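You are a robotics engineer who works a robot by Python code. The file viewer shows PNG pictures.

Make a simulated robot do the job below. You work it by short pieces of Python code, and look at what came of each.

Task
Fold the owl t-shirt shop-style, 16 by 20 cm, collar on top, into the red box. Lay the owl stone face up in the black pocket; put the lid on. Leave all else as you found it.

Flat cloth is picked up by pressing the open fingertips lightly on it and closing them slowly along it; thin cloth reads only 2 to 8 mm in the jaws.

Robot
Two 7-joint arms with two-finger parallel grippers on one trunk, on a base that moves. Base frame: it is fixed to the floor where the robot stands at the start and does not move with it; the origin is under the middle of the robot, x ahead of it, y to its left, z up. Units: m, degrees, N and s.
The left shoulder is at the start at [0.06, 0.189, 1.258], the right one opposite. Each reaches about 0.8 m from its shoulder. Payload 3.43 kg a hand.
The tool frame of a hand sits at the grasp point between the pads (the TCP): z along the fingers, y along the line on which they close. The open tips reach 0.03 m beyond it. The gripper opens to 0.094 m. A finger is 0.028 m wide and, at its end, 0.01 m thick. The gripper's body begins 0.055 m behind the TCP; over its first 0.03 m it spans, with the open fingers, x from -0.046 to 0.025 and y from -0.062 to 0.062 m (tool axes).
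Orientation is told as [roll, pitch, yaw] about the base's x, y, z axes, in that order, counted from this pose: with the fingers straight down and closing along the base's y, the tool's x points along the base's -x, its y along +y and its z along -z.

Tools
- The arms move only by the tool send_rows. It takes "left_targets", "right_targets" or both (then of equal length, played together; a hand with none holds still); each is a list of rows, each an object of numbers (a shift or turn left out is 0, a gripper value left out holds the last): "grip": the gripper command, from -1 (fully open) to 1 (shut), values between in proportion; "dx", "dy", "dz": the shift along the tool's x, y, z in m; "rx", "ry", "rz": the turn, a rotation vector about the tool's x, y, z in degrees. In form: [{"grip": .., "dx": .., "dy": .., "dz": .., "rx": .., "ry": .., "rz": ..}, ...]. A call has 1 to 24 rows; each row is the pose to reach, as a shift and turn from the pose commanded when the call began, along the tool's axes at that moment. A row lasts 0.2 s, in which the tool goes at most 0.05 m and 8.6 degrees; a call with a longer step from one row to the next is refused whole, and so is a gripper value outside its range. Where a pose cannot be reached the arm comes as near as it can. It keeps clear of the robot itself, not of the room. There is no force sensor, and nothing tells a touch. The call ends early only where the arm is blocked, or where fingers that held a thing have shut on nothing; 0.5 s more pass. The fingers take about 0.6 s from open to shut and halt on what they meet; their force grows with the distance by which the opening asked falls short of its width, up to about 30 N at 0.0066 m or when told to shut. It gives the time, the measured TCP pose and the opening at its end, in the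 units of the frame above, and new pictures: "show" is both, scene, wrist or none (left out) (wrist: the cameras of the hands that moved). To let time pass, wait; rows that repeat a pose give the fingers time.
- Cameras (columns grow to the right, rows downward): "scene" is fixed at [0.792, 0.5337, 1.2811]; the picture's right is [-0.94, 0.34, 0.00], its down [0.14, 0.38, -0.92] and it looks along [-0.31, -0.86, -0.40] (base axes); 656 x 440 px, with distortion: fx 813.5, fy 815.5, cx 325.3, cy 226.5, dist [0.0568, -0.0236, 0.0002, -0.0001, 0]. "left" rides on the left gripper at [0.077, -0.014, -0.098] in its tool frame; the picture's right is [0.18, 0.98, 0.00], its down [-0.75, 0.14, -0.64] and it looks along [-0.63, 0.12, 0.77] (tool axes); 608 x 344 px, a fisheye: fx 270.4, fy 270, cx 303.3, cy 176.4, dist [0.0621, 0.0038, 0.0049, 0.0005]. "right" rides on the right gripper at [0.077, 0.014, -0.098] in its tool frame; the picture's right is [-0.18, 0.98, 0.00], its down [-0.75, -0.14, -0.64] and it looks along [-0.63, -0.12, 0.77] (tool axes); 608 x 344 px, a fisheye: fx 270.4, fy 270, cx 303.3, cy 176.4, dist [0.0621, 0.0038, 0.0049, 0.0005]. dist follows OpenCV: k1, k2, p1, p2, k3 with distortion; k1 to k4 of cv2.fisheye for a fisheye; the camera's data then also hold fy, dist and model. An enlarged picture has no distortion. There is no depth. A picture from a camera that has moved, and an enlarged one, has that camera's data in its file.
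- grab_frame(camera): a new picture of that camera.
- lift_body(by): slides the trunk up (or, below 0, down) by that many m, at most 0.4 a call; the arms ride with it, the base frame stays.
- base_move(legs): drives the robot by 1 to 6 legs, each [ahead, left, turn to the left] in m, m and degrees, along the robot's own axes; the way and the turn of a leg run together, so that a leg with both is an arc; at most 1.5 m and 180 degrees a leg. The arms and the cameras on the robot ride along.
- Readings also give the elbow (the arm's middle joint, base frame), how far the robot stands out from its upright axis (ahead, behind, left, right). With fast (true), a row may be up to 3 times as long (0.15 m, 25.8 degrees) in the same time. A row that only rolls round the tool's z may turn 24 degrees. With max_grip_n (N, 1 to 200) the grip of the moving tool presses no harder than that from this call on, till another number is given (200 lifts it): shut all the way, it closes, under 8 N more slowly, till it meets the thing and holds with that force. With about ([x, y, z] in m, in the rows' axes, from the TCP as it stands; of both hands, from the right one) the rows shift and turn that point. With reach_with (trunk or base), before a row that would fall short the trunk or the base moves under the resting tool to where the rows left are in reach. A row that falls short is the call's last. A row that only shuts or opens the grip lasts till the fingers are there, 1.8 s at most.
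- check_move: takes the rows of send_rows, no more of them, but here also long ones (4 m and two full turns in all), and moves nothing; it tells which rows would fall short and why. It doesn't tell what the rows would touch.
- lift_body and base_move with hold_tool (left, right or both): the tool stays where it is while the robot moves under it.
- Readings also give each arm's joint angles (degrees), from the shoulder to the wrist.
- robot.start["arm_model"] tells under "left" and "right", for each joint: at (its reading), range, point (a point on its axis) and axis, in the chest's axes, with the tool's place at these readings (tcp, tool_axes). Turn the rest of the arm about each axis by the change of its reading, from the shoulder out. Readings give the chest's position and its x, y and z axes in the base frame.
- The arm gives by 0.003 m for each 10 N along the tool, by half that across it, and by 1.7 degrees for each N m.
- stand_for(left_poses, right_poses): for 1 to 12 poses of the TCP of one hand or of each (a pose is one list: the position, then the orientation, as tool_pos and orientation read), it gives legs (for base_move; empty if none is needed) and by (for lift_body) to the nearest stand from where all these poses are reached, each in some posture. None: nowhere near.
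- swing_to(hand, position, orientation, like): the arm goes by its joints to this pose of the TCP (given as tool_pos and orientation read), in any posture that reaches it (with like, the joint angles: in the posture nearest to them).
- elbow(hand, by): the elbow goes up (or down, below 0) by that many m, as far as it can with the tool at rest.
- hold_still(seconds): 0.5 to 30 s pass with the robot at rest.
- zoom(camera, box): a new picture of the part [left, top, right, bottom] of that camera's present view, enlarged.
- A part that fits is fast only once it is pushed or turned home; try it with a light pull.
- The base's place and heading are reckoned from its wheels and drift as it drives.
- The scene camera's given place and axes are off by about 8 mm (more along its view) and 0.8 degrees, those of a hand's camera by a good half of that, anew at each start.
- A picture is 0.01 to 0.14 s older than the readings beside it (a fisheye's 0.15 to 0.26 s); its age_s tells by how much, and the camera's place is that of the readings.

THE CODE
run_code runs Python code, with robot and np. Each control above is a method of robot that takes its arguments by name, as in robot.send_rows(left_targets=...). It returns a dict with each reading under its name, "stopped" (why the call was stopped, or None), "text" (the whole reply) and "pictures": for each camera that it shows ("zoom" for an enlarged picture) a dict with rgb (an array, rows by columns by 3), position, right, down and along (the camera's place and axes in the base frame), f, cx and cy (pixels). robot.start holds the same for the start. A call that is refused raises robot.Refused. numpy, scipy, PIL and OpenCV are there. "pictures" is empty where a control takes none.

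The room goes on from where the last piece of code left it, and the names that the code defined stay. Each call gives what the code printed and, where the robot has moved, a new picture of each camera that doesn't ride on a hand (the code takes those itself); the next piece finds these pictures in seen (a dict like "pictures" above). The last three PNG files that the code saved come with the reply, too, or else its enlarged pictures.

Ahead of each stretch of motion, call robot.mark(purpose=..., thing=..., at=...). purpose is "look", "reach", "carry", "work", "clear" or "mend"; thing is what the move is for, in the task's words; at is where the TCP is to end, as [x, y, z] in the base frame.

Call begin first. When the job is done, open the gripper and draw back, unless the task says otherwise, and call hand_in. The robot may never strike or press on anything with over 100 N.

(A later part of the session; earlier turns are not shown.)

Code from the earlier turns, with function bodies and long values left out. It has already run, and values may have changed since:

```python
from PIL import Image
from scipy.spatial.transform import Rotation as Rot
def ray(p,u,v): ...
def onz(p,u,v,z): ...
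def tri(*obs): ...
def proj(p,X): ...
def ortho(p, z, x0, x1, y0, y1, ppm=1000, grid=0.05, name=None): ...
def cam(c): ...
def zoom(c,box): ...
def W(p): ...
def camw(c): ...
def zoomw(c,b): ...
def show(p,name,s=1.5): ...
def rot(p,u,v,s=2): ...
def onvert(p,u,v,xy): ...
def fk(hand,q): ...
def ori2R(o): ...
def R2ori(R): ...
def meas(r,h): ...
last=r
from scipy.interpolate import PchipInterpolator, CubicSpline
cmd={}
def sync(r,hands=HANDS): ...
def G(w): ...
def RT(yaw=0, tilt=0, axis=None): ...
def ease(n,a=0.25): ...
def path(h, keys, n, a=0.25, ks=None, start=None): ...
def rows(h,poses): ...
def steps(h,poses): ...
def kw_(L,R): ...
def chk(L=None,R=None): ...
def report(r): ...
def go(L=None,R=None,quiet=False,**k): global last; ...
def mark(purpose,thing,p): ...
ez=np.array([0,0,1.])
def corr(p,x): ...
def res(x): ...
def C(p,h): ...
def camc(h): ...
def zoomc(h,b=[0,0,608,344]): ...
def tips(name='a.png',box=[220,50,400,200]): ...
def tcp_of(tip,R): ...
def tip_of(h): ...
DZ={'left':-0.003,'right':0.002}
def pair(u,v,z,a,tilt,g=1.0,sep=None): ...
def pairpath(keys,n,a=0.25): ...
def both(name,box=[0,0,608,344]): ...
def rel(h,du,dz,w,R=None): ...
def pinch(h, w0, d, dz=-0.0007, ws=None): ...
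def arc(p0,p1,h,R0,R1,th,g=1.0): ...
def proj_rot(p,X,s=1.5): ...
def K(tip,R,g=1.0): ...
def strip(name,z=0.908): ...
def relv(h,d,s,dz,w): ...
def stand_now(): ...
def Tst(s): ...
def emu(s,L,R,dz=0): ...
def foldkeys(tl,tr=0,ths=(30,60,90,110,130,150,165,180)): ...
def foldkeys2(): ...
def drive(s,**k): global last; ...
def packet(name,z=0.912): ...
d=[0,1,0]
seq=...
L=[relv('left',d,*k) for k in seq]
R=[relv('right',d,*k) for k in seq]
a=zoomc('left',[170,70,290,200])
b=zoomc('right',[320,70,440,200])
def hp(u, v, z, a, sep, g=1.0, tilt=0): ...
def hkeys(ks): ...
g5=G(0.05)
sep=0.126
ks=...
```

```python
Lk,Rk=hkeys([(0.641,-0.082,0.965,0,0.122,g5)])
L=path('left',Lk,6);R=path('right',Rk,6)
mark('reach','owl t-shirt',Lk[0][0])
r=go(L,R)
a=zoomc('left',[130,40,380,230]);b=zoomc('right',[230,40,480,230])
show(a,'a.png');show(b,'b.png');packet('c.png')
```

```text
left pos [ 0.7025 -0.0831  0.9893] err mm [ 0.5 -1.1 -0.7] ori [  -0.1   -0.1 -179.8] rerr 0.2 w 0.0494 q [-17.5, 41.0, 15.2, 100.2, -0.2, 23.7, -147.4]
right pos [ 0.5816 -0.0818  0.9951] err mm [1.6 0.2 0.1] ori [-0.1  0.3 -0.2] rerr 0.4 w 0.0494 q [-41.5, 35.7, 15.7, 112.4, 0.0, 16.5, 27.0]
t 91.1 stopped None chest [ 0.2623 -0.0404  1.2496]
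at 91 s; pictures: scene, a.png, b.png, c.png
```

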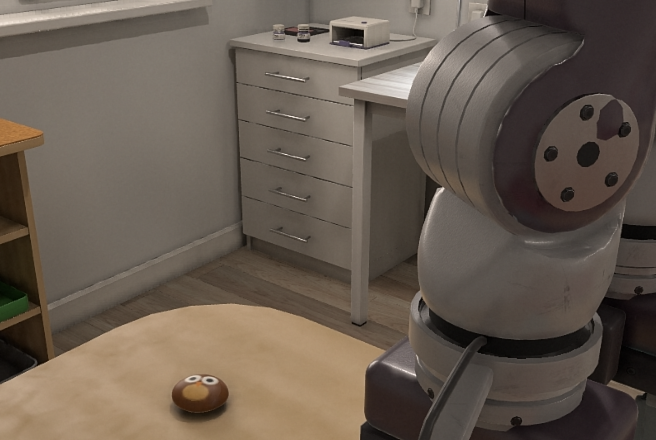

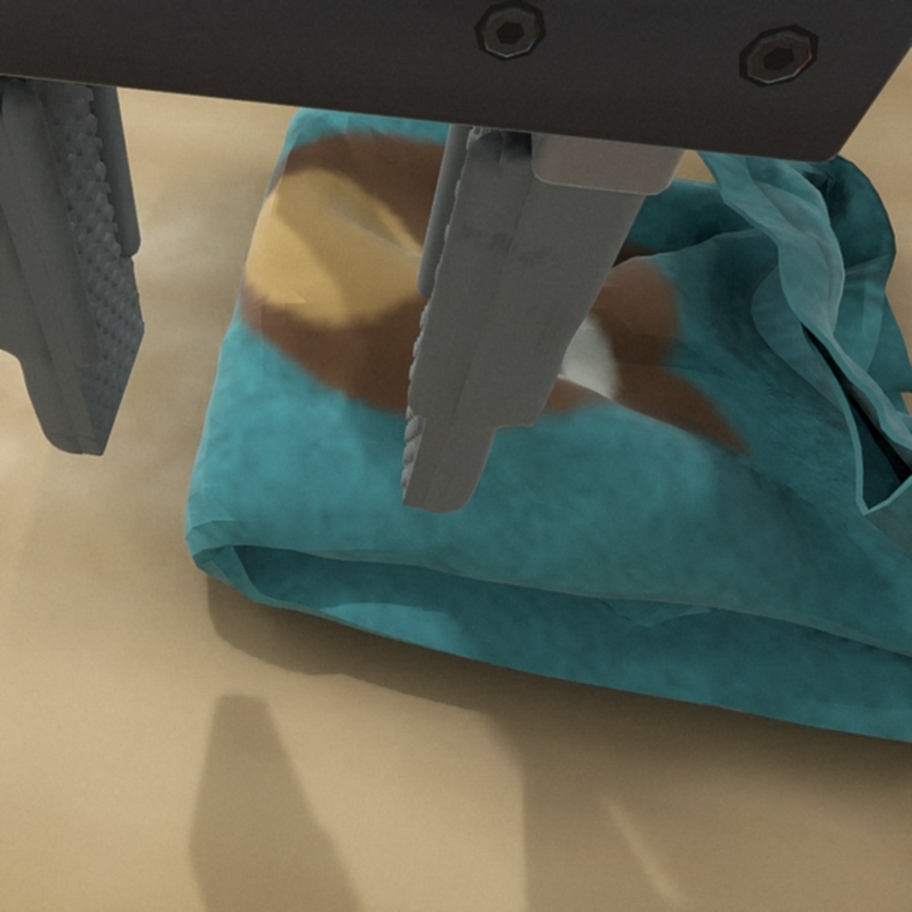

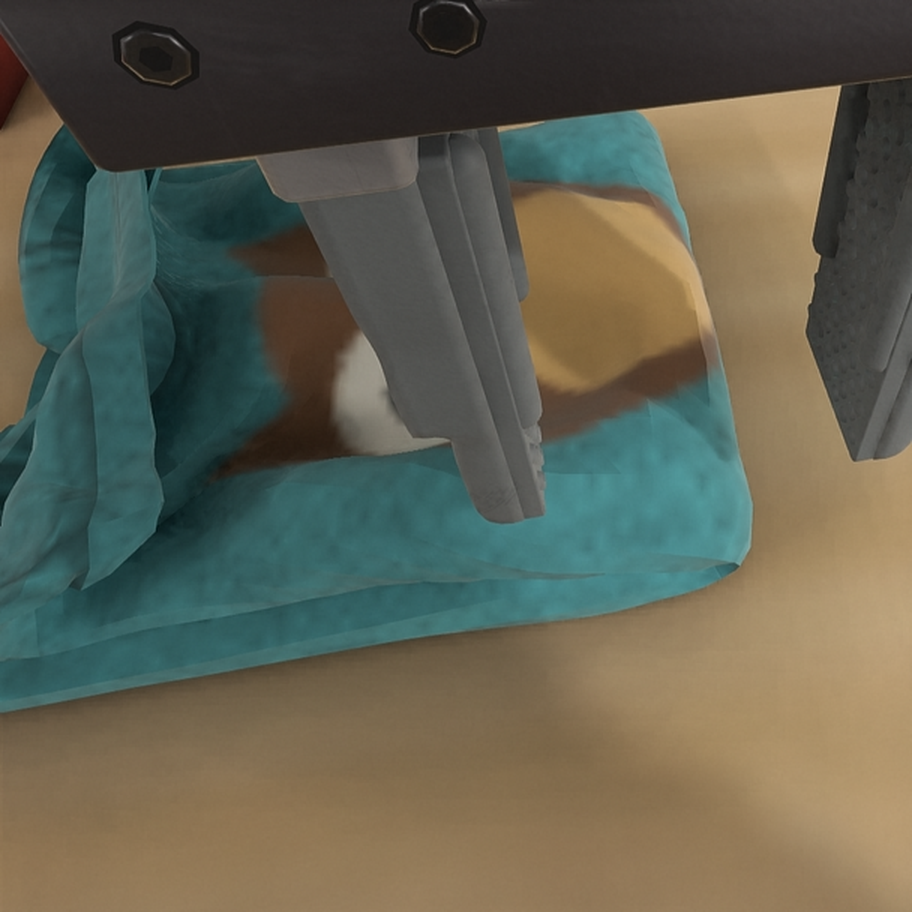

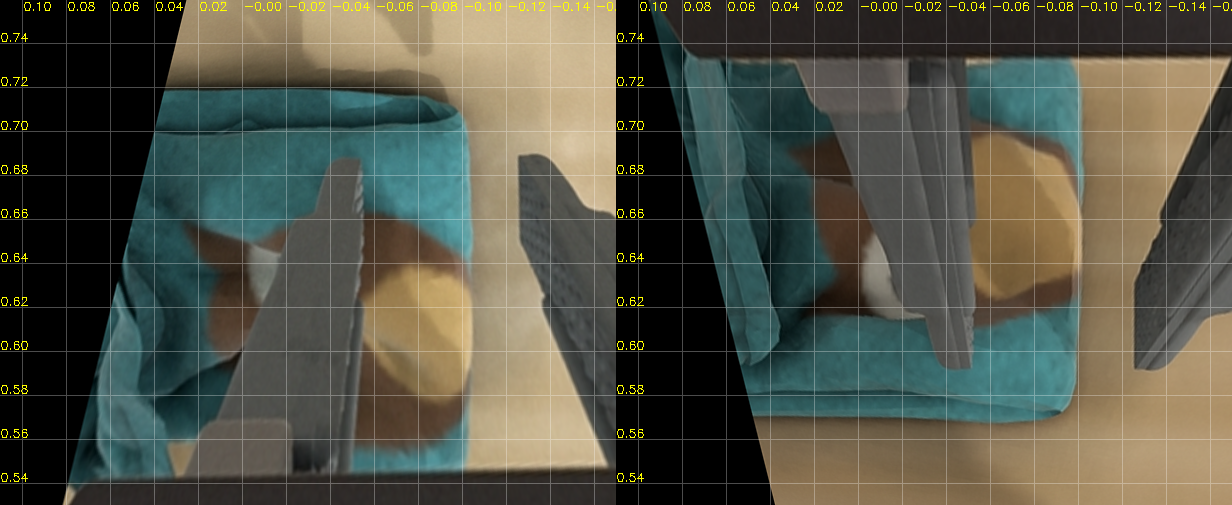

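```python
g6=G(0.06);SP=0.122
Lk,Rk=hkeys([(0.641,-0.086,0.945,0,SP,g6),(0.641,-0.086,0.909,0,SP,g6)])
L=path('left',Lk,7,a=0.4);R=path('right',Rk,7,a=0.4)
mark('reach','owl t-shirt',Lk[1][0])
r=go(L,R)
_=tips('a.png',[180,30,440,230])
```

```text
left pos [ 0.7026 -0.0882  0.9345] err mm [ 0.6 -2.2  0.5] ori [  -0.3   -0.2 -179.8] rerr 0.4 w 0.0595 q [-18.0, 49.2, 17.2, 94.9, -0.4, 19.0, -146.7]
right pos [ 0.5818 -0.0861  0.9406] err mm [ 1.8 -0.1  1.6] ori [ 0.2  0.2 -0.1] rerr 0.3 w 0.0603 q [-40.7, 43.7, 18.9, 107.8, 1.3, 9.7, 24.9]
t 93.0 stopped None chest [ 0.2616 -0.0406  1.2498]
at 93 s; pictures: scene, a.png
```

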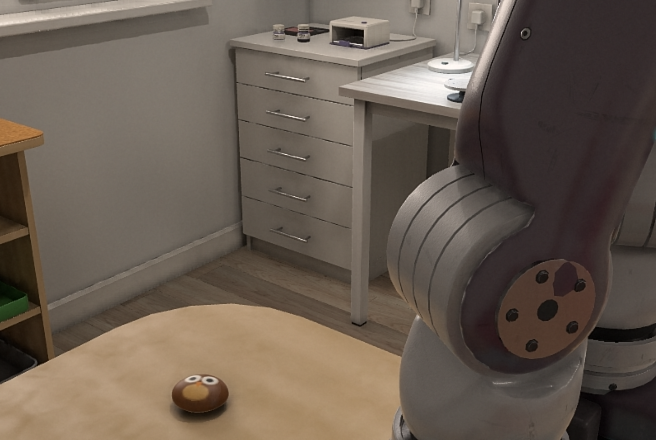

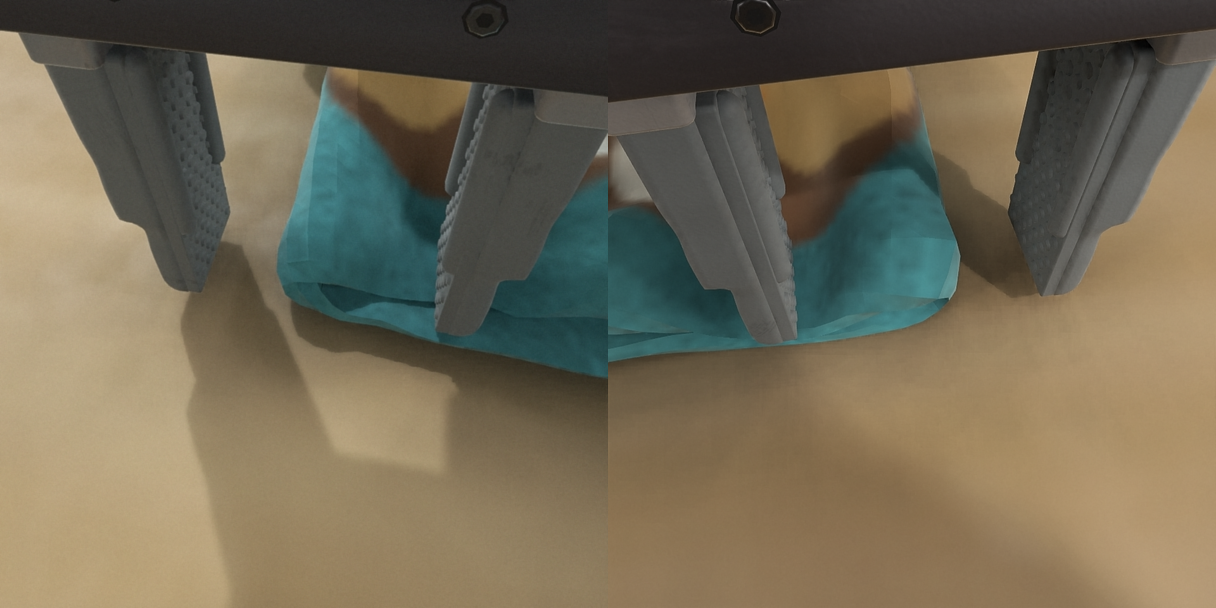

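```python
ws=(0.048,0.036,0.024,0.0)
L=[(cmd['left']['p'],cmd['left']['R'],G(w)) for w in ws];R=[(cmd['right']['p'],cmd['right']['R'],G(w)) for w in ws]
mark('work','owl t-shirt',L[0][0])
r=go(L,R)
_=tips('a.png',[180,30,440,230]);both('b.png')
```

```text
left pos [ 0.7024 -0.0871  0.9353] err mm [ 0.4 -1.1  1.3] ori [ -0.1  -0.1 180. ] rerr 0.1 w 0.0083 q [-17.9, 49.0, 17.3, 95.1, -0.1, 18.7, -147.3]
right pos [ 0.5822 -0.0854  0.9408] err mm [2.2 0.6 1.8] ori [-0.1  0.   0. ] rerr 0.1 w 0.0086 q [-40.9, 43.7, 18.8, 107.8, -1.0, 9.7, 27.2]
t 100.2 stopped None chest [ 0.2616 -0.0402  1.2497]
at 100 s; pictures: scene, a.png, b.png
```

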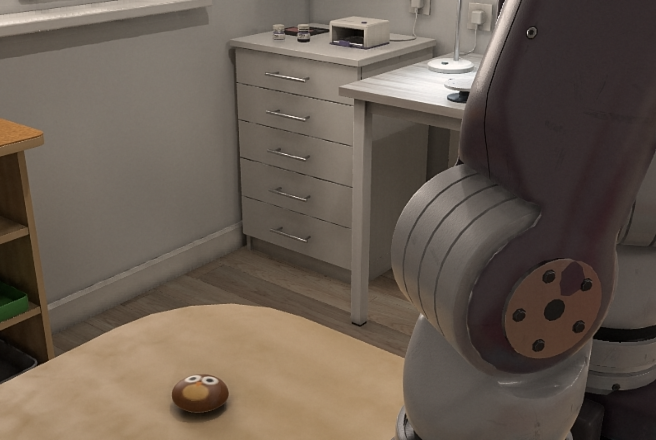

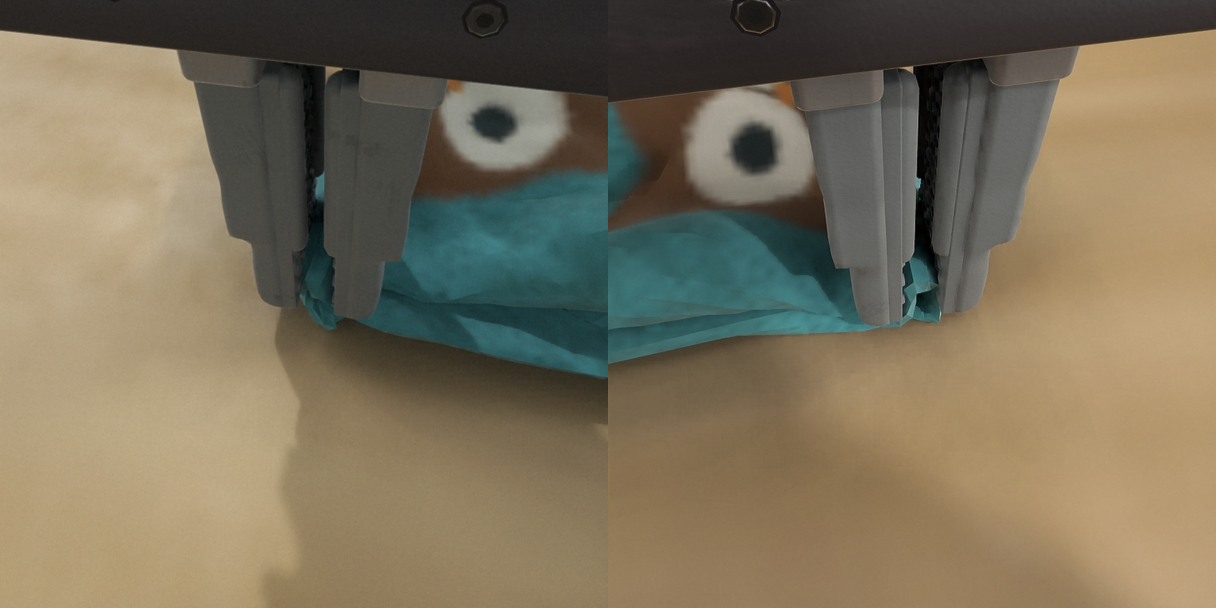

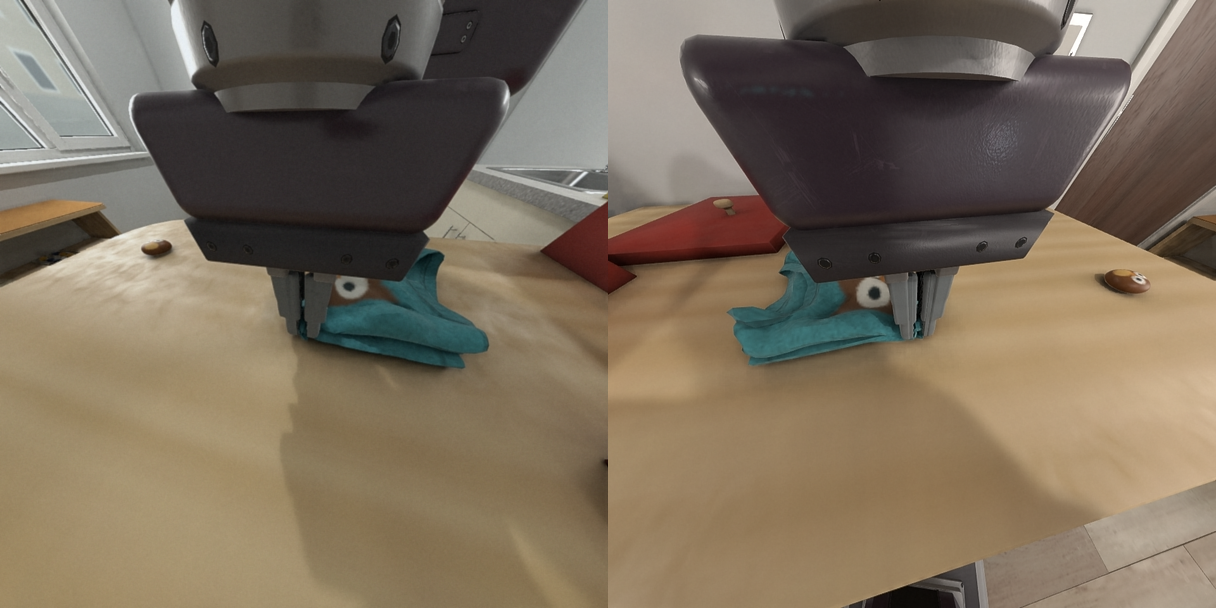

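```python
def hpath(ks,n,a=0.25):
    Lk,Rk=hkeys(ks)
    P=[(cmd['left']['p']+cmd['right']['p'])/2]+[(l[0]+r_[0])/2 for l,r_ in zip(Lk,Rk)]
    Q=[cmd['right']['R']]+[r_[1] for r_ in Rk]
    d=np.array([np.hypot(np.linalg.norm(P[i+1]-P[i]),0.18*Rot.from_matrix(Q[i].T@Q[i+1]).magnitude()) for i in range(len(ks))])+1e-4
    kk=np.r_[0,np.cumsum(d)]/d.sum()
    # interpolate the pair's parameters, so the spacing stays the same
    m0=(tip_of('left')-ez*DZ['left']+tip_of('right')-ez*DZ['right'])/2;dd=tip_of('left')-tip_of('right')
    k0=[m0[0],m0[1],m0[2],np.degrees(np.arctan2(dd[1],dd[0])),np.hypot(dd[0],dd[1]),cmd['right']['g']]
    A=np.array([k0]+[list(k)+[1.0]*(6-len(k)) for k in ks],float)
    return hkeys([tuple(x) for x in PchipInterpolator(kk,A)(np.clip(ease(n,a),0,1))])
L,R=hpath([(0.641,-0.065,0.98,0,SP),(0.638,-0.03,1.065,4,SP),(0.634,-0.012,1.105,28,SP),(0.632,-0.002,1.112,65,SP)],22)
chk(L,R)
mark('carry','owl t-shirt',L[-1][0])
r=go(L,R)
both('a.png');show(camc('left'),'b.png',2);show(camc('right'),'c.png',2)
```

```text
steps [(np.float64(0.0227), np.float64(6.87)), (np.float64(0.0221), np.float64(6.87))]
every row is in reach
left pos [0.6586 0.0523 1.1361] err mm [ 0.8 -1.  -0.9] ori [  -0.2    0.  -115.2] rerr 0.3 w 0.0075 q [0.1, 8.7, 13.2, 122.5, -0.2, 35.8, -100.5]
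right pos [ 0.6084 -0.057   1.1418] err mm [ 2.2  0.3 -0.2] ori [ 0.2  0.4 64.6] rerr 0.6 w 0.0075 q [-42.9, 23.1, 6.1, 106.7, -0.1, 44.4, -36.2]
t 105.7 stopped None chest [ 0.2617 -0.0398  1.2496]
at 106 s; pictures: scene, a.png, b.png, c.png
```

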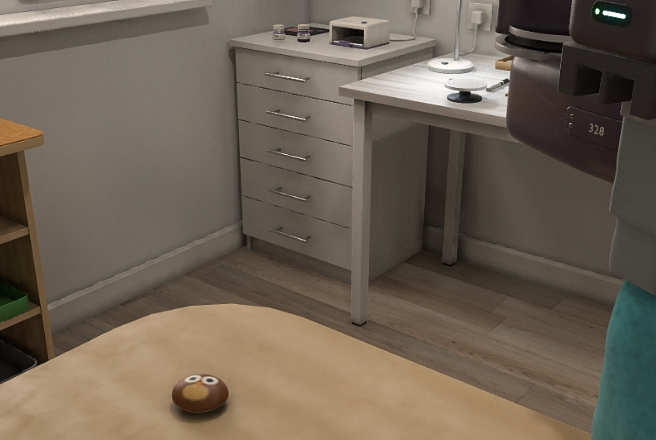

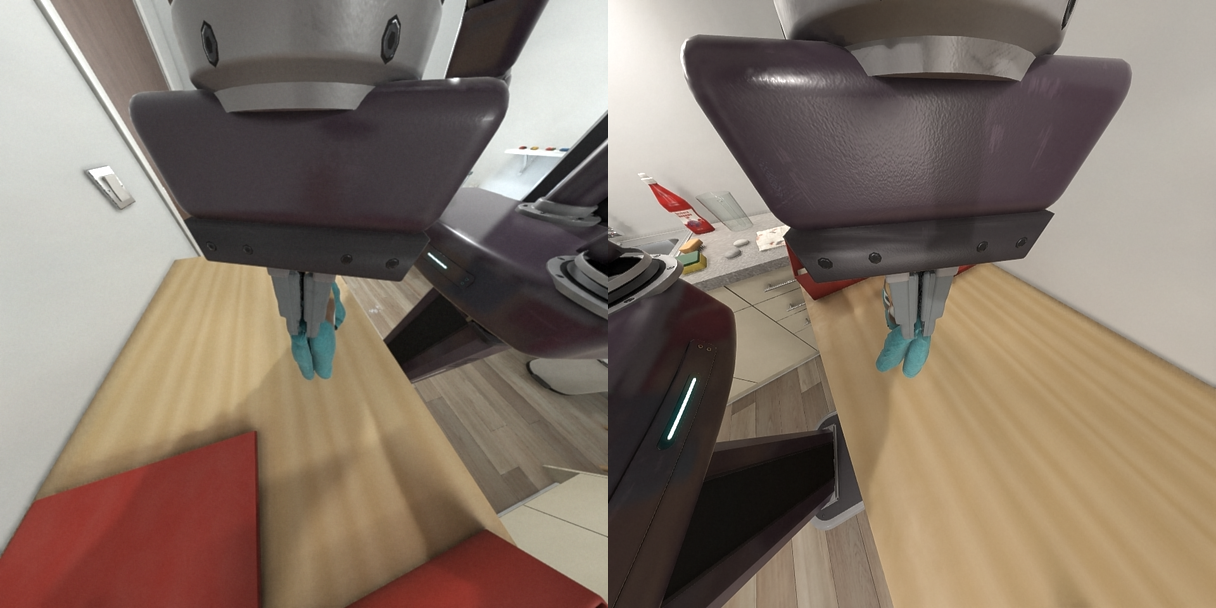

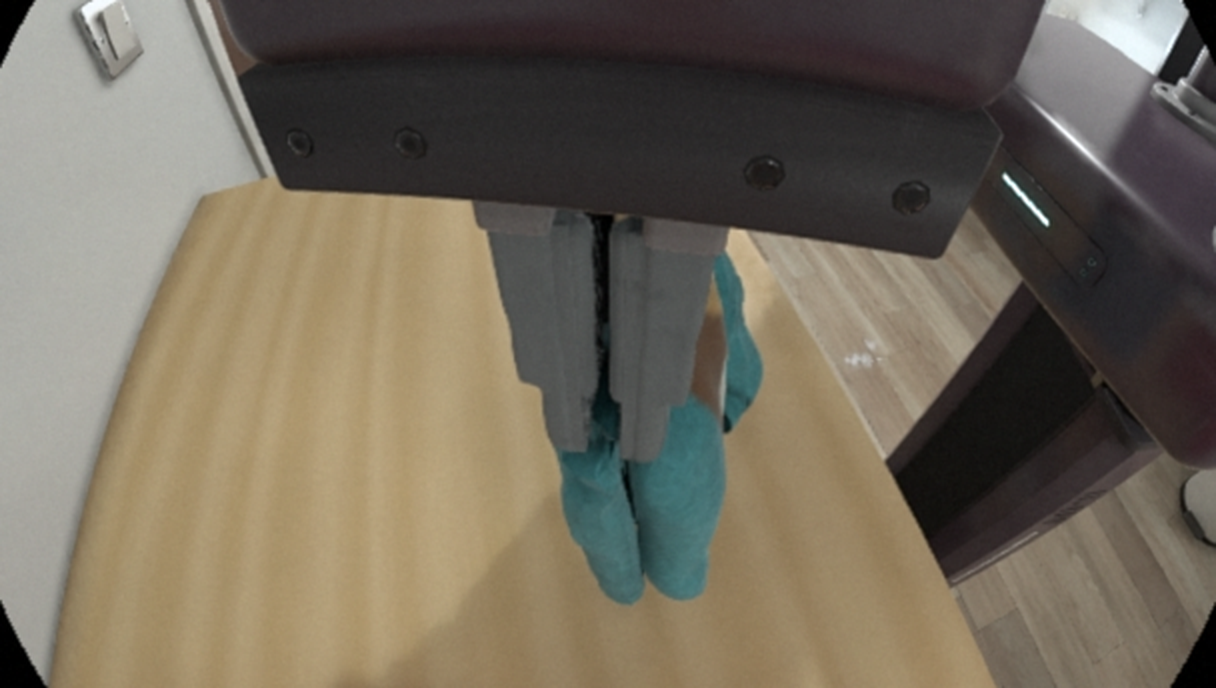

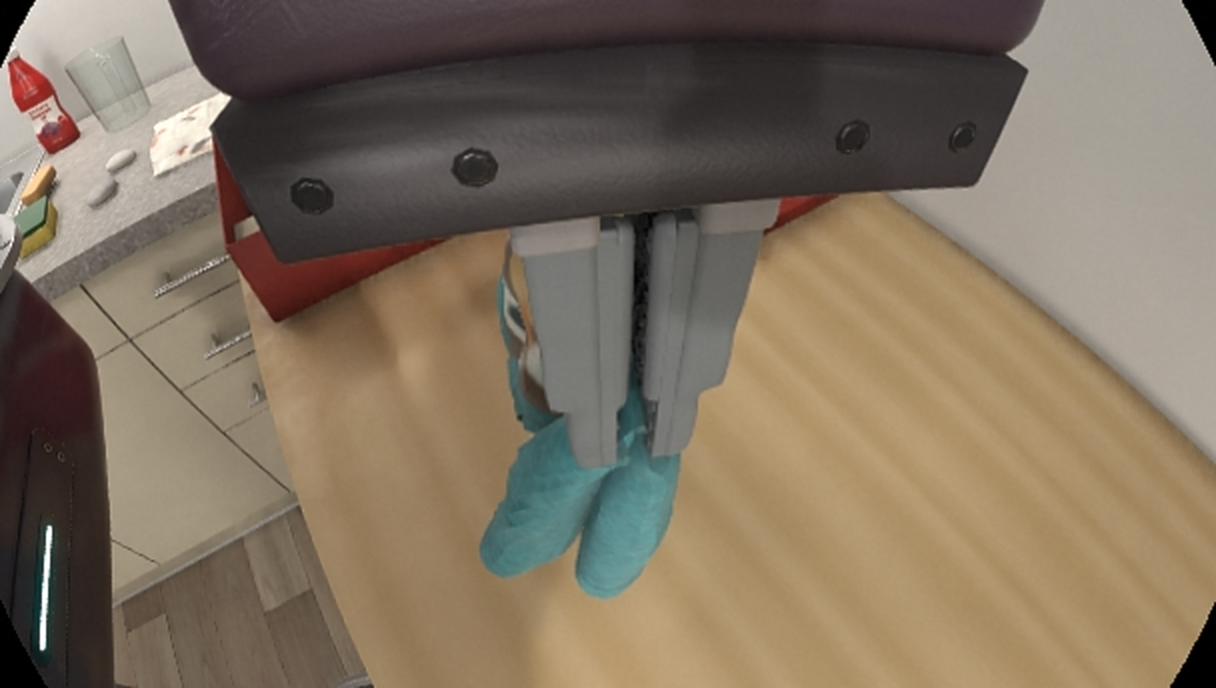

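```python
print(last['time_s'],stand_now(),cmd['left']['p'],cmd['right']['p'])
mark('carry','owl t-shirt',[0.52,0.52,1.257])
r=robot.lift_body(by=0.12);last=r;sync(r);report(r)
r=drive((0.2,0.27,10));report(r)
zl7,zr7=both('a.png');L7=camc('left');R7=camc('right');show(L7,'b.png',2);show(R7,'c.png',2)
```

```text
105.7 [  0.2618  -0.0395 -14.8   ] [0.6578 0.0533 1.137 ] [ 0.6062 -0.0573  1.142 ]
left pos [0.6595 0.0524 1.256 ] err mm [0. 0. 0.] ori [  -0.2    0.  -115.2] rerr 0.0 w 0.0075 q [0.1, 11.5, 8.3, 125.2, -0.2, 35.1, -100.5]
right pos [ 0.6085 -0.0573  1.2611] err mm [0. 0. 0.] ori [ 0.2  0.4 65. ] rerr 0.0 w 0.0075 q [-42.9, 24.7, 3.0, 108.7, -0.1, 43.8, -36.6]
t 108.3 stopped None chest [ 0.2624 -0.0397  1.37  ]
stand [ 0.201   0.2731 10.1   ] None
left pos [0.5214 0.5258 1.2566] err mm [0. 0. 0.] ori [ -0.1   0.  -90.6] rerr 0.0 w 0.0075 q [0.1, 11.4, 8.3, 125.3, -0.2, 35.1, -100.6]
right pos [0.5205 0.4052 1.2616] err mm [0. 0. 0.] ori [ 0.1  0.4 89.6] rerr 0.0 w 0.0073 q [-43.0, 24.7, 3.0, 108.7, -0.2, 43.9, -36.6]
t 111.3 stopped None chest [0.1989 0.2764 1.3703]
at 114 s; pictures: scene, a.png, b.png, c.png
```

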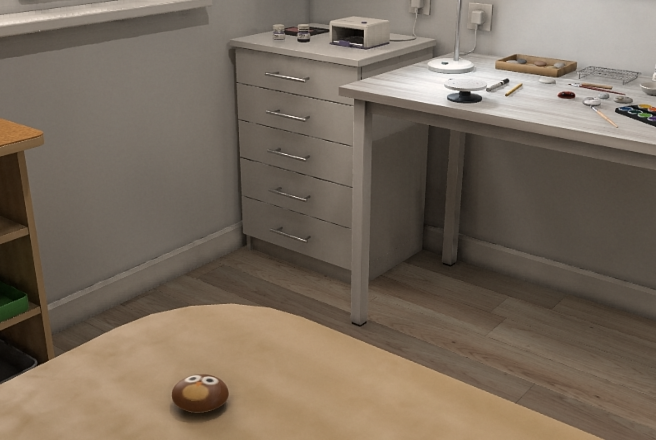

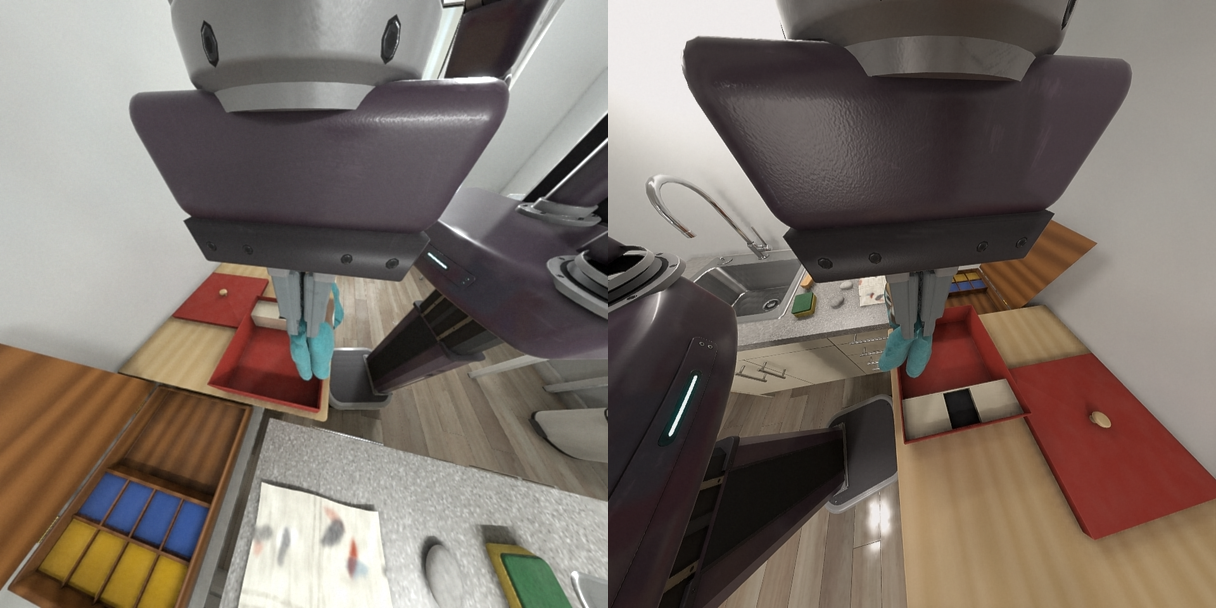

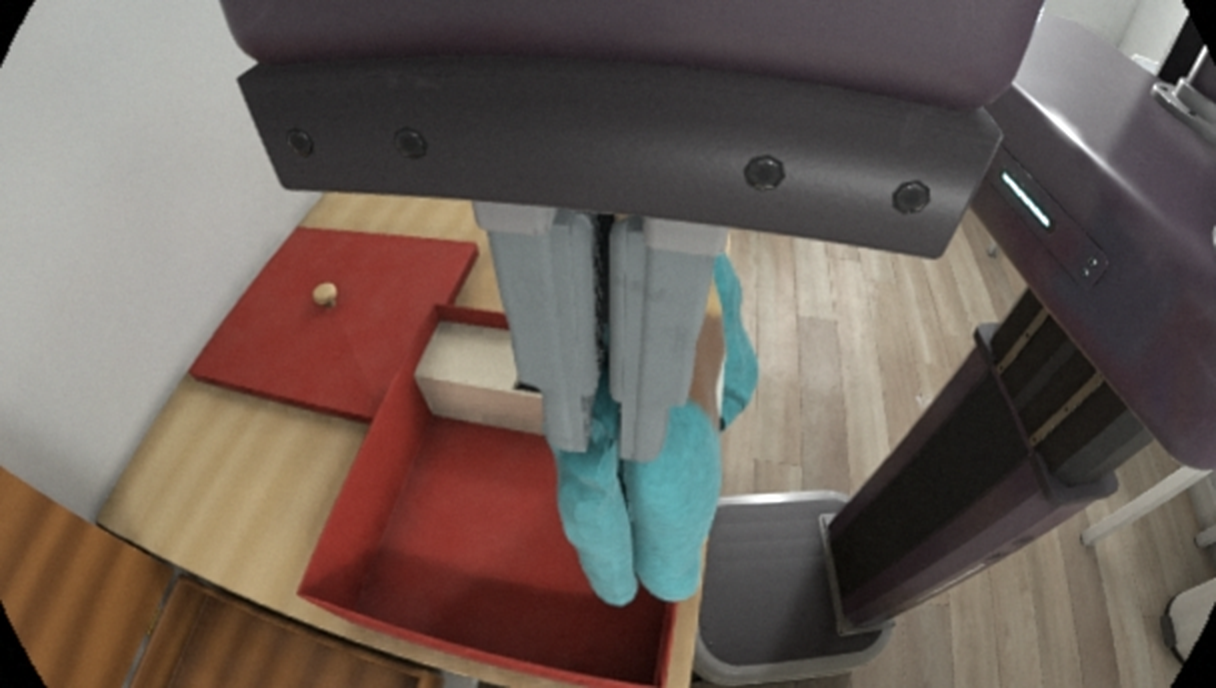

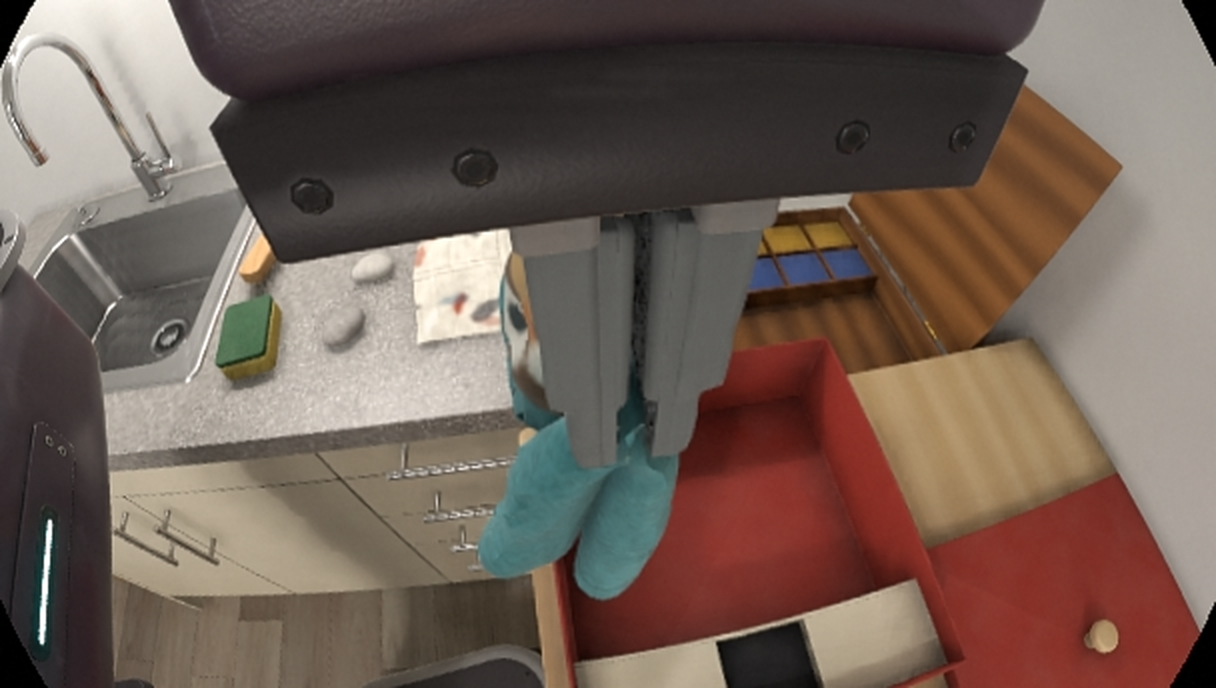

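```python
a=zoomc('left',[240,0,470,200]);b=zoomc('right',[110,0,380,190])
show(a,'a.png');show(b,'b.png')
o1=ortho(a,0.992,0.43,0.78,0.25,0.61,ppm=1700,grid=0.02);o2=ortho(b,0.992,0.43,0.78,0.25,0.61,ppm=1700,grid=0.02)
Image.fromarray(np.hstack([o1,o2])).save('c.png')
```

```text
at 117 s; pictures: a.png, b.png, c.png
```

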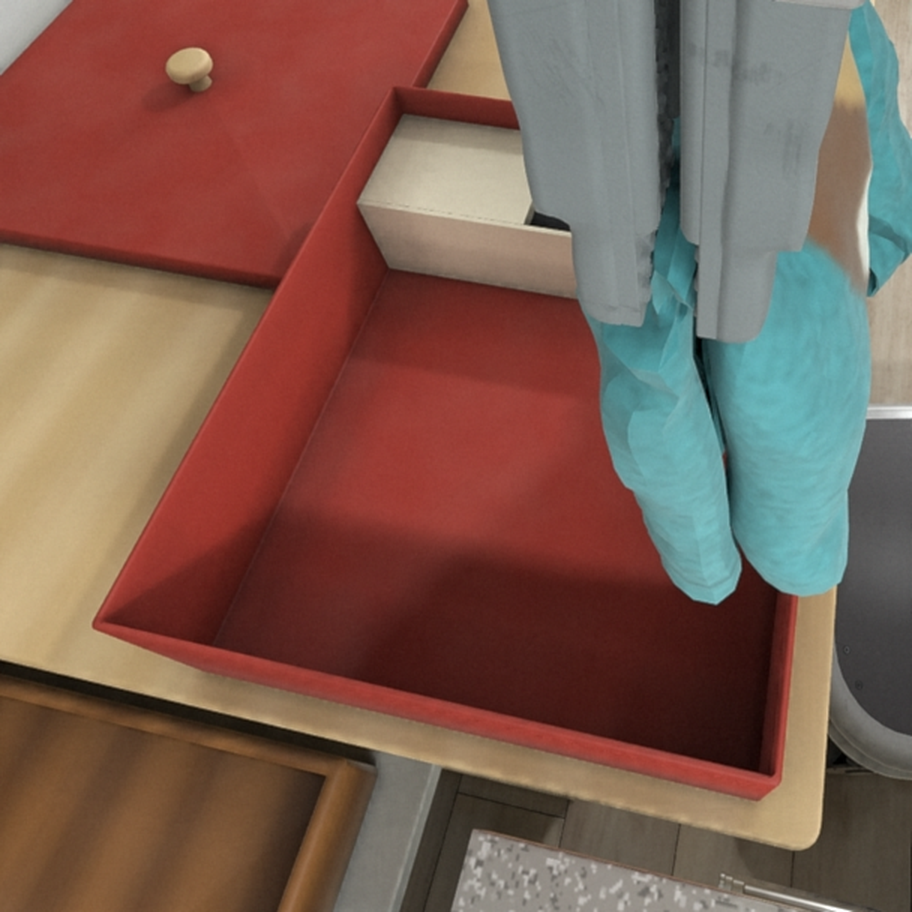

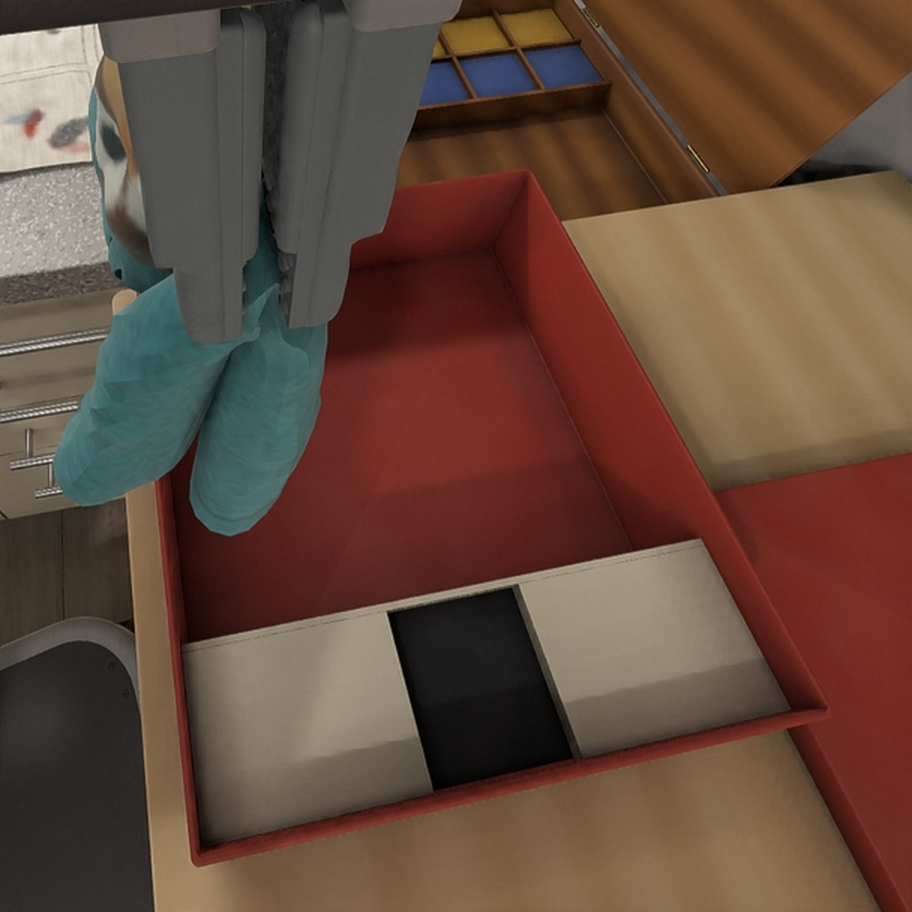

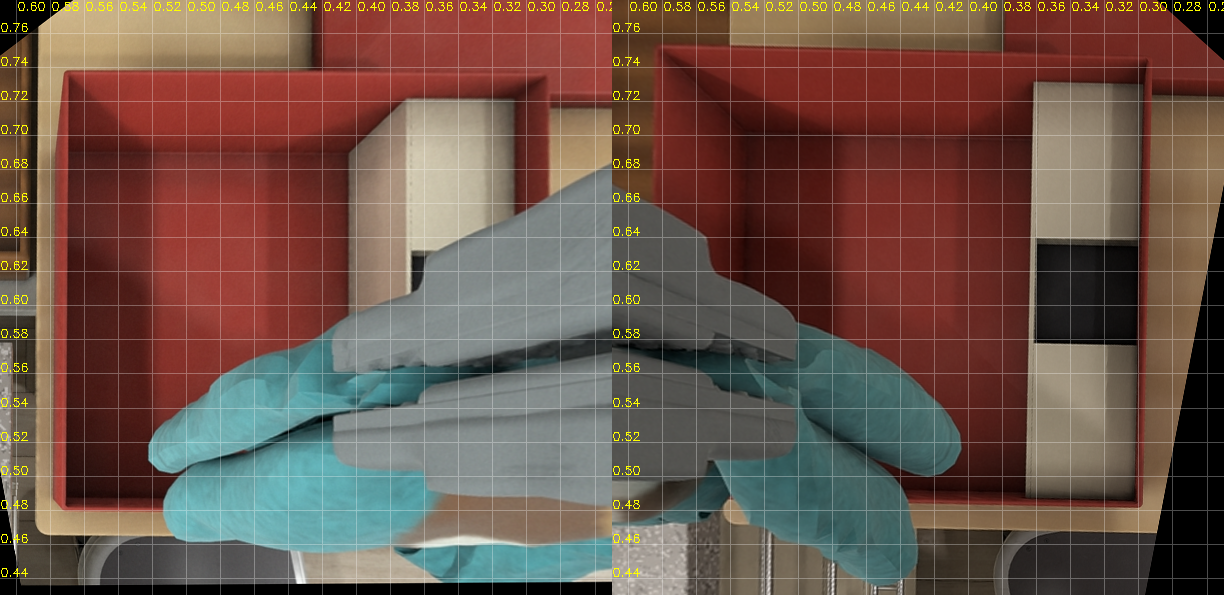

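```python
for n,qa,qb in [('FL top',(95,625),(528,171)),('FR top',(394,87),(829,712)),('ins far',(358,204),(701,540)),('floor FL',(215,643),(494,247)),('pocket',(527,222),(518,583))]:
    print(n,tri(rot(a,*qa,1.5),rot(b,*qb,1.5)))
print('knob',tri(rot(L7,324,293),rot(R7,1103,636)))
for z in (0.99,0.995,1.0):
    print(z,'NL',onz(*rot(a,780,785,1.5),z),'FL',onz(*rot(a,95,625,1.5),z),'NR',onz(*rot(b,193,860,1.5),z),'FR',onz(*rot(b,829,712,1.5),z))
for z in (0.97,0.975):
    print(z,[onz(*rot(b,*q,1.5),z) for q in [(387,612),(518,584),(433,790),(582,757),(182,645)]])
for q in [(60,470),(85,503),(225,535)]:
    print('R',q,[onz(*rot(b,*q,1.5),z)[:2] for z in (1.05,1.08,1.11)])
for q in [(840,580),(800,595),(715,603)]:
    print('L',q,[onz(*rot(a,*q,1.5),z)[:2] for z in (1.05,1.08,1.11)])
print(tri(rot(L7,725,428),rot(R7,522,418)))
```

```text
FL top (array([0.7357, 0.5716, 1.0049]), [0.0058, 0.0058])
FR top (array([0.7336, 0.2951, 1.0018]), [0.0041, 0.0041])
ins far (array([0.7331, 0.3621, 0.9801]), [0.005, 0.005])
floor FL (array([0.7283, 0.5625, 0.9314]), [0.0081, 0.0081])
pocket (array([0.6376, 0.3615, 0.9861]), [0.0044, 0.0044])
knob (array([0.9144, 0.251 , 0.9438]), [0.0061, 0.0061])
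0.99 NL [0.4795 0.5731 0.99  ] FL [0.7381 0.5711 0.99  ] NR [0.482  0.2998 0.99  ] FR [0.7463 0.2935 0.99  ]
0.995 NL [0.4799 0.5734 0.995 ] FL [0.735  0.5715 0.995 ] NR [0.4823 0.3002 0.995 ] FR [0.743 0.294 0.995]
1.0 NL [0.4803 0.5738 1.    ] FL [0.7319 0.5718 1.    ] NR [0.4826 0.3006 1.    ] FR [0.7397 0.2945 1.    ]
0.97 [array([0.5829, 0.3632, 0.97  ]), array([0.6481, 0.3623, 0.97  ]), array([0.5812, 0.2999, 0.97  ]), array([0.6466, 0.2979, 0.97  ]), array([0.4868, 0.3686, 0.97  ])]
0.975 [array([0.5819, 0.3628, 0.975 ]), array([0.6462, 0.3619, 0.975 ]), array([0.5802, 0.3003, 0.975 ]), array([0.6448, 0.2983, 0.975 ]), array([0.487 , 0.3682, 0.975 ])]
R (60, 470) [array([0.449 , 0.4305]), array([0.4543, 0.4208]), array([0.4596, 0.411 ])]
R (85, 503) [array([0.4585, 0.4156]), array([0.4628, 0.4074]), array([0.4672, 0.3991])]
R (225, 535) [array([0.5121, 0.3933]), array([0.5113, 0.3872]), array([0.5104, 0.3811])]
L (840, 580) [array([0.471 , 0.5207]), array([0.475 , 0.5285]), array([0.4789, 0.5362])]
L (800, 595) [array([0.4834, 0.5275]), array([0.4862, 0.5345]), array([0.4889, 0.5416])]
L (715, 603) [array([0.51  , 0.5347]), array([0.5102, 0.541 ]), array([0.5103, 0.5474])]
(array([0.483 , 0.465 , 1.1381]), [0.0043, 0.0043])
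at 117 s; pictures: none, as the robot has not moved
```

```python
def hpath2(k0,ks,n,a=0.25):
    A=np.array([k0]+ks,float);d=np.linalg.norm(np.diff(A[:,:3],axis=0),axis=1)+1e-4;kk=np.r_[0,np.cumsum(d)]/d.sum()
    return hkeys([tuple(x) for x in PchipInterpolator(kk,A)(np.clip(ease(n,a),0,1))])
m0=(tip_of('left')-ez*DZ['left']+tip_of('right')-ez*DZ['right'])/2;print(m0)
vc=0.468
k0=[m0[0],m0[1],m0[2],89.6,0.121,1,0]
ks1=[[0.562,vc,1.195,90,SP,1,0],[0.565,vc,1.14,90,SP,1,0],[0.54,vc,1.10,90,SP,1,0]]
ks2=[[0.538,vc,1.08,90,SP,1,0],[0.58,vc,1.025,90,SP,1,2],[0.64,vc,0.965,90,SP,1,5],[0.688,vc,0.925,90,SP,1,8]]
L,R=hpath2(k0,ks1+ks2,24);chk(L,R)
L,R=hpath2(k0,ks1,11)
mark('carry','owl t-shirt',hp(*ks2[-1])[0][0])
r=go(L,R)
both('a.png');show(camc('left'),'b.png',2);show(camc('right'),'c.png',2)
```

```text
[0.5209 0.4654 1.2316]
steps [(np.float64(0.0218), np.float64(0.81)), (np.float64(0.0218), np.float64(0.81))]
every row is in reach
left pos [0.5402 0.5276 1.1247] err mm [ 0.2 -1.4 -0.3] ori [ -0.2   0.  -90.2] rerr 0.3 w 0.0075 q [0.1, 30.3, 18.6, 117.6, -0.6, 13.6, -99.6]
right pos [0.5406 0.406  1.1301] err mm [ 0.6 -1.   0.1] ori [ 0.1 -0.3 90.1] rerr 0.3 w 0.0073 q [-40.8, 39.7, 11.3, 103.7, 0.6, 25.1, -39.9]
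t 119.9 stopped None chest [0.2002 0.2756 1.3702]
at 120 s; pictures: scene, a.png, b.png, c.png
```

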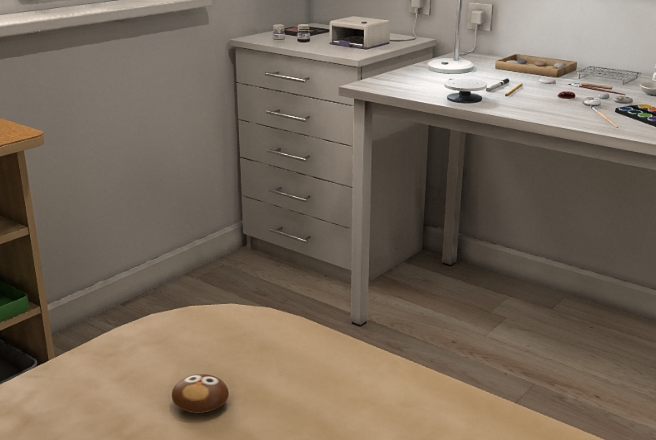

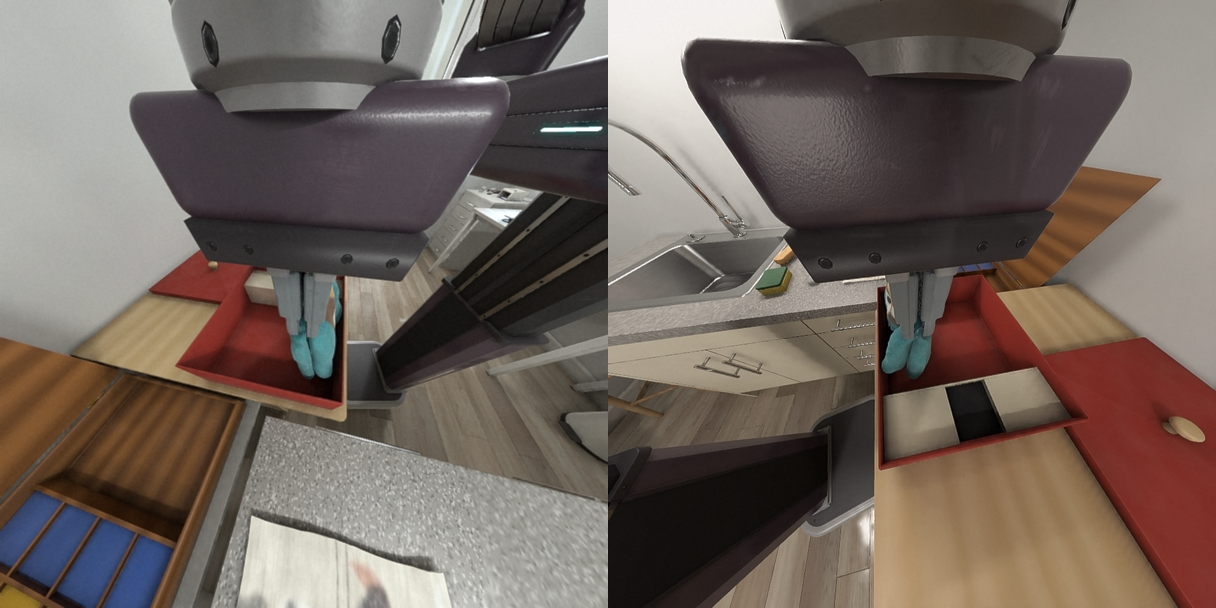

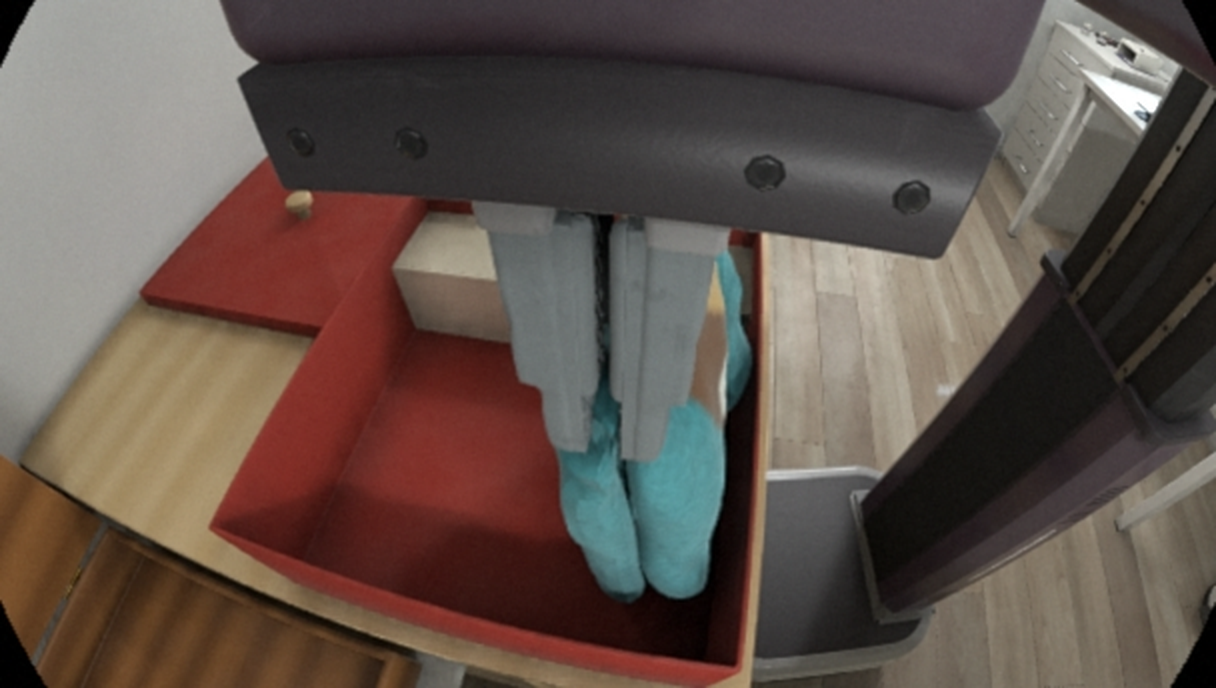

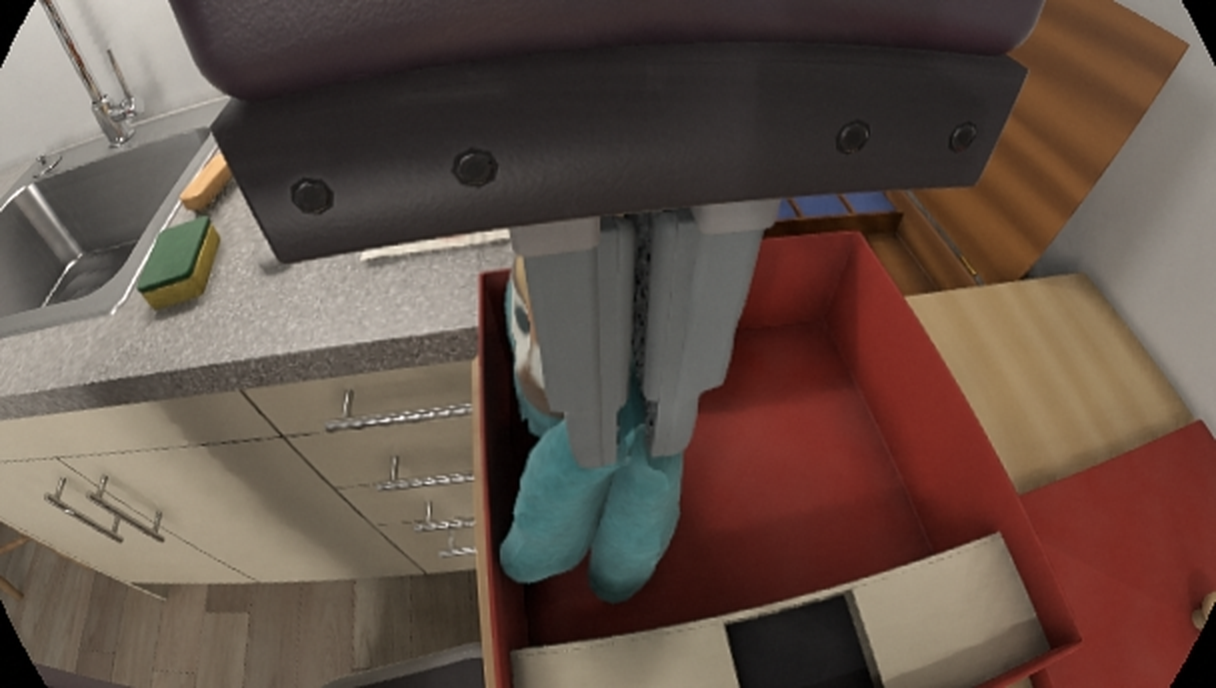

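```python
ks2=[[0.545,vc,1.075,90,SP,1,0],[0.59,vc,1.025,90,SP,1,2],[0.648,vc,0.968,90,SP,1,5],[0.69,vc,0.926,90,SP,1,8]]
L,R=hpath2(ks1[-1],ks2,14);chk(L,R)
r=go(L,R)
both('a.png');show(camc('left'),'b.png',2);show(camc('right'),'c.png',2)
```

```text
steps [(np.float64(0.0212), np.float64(0.96)), (np.float64(0.0212), np.float64(0.96))]
every row is in reach
left pos [0.6866 0.5278 0.9506] err mm [ 0.5 -1.2 -0.1] ori [  7.8   0.  -90.2] rerr 0.3 w 0.0075 q [-2.5, 71.5, 14.3, 74.5, 4.6, 11.9, -102.1]
right pos [0.6869 0.4062 0.9555] err mm [ 0.8 -0.8 -0.2] ori [-7.7 -0.1 90.1] rerr 0.3 w 0.0075 q [-29.9, 78.2, 7.7, 65.0, -12.3, 23.5, -39.2]
t 123.8 stopped None chest [0.2011 0.2755 1.3702]
at 126 s; pictures: scene, a.png, b.png, c.png
```

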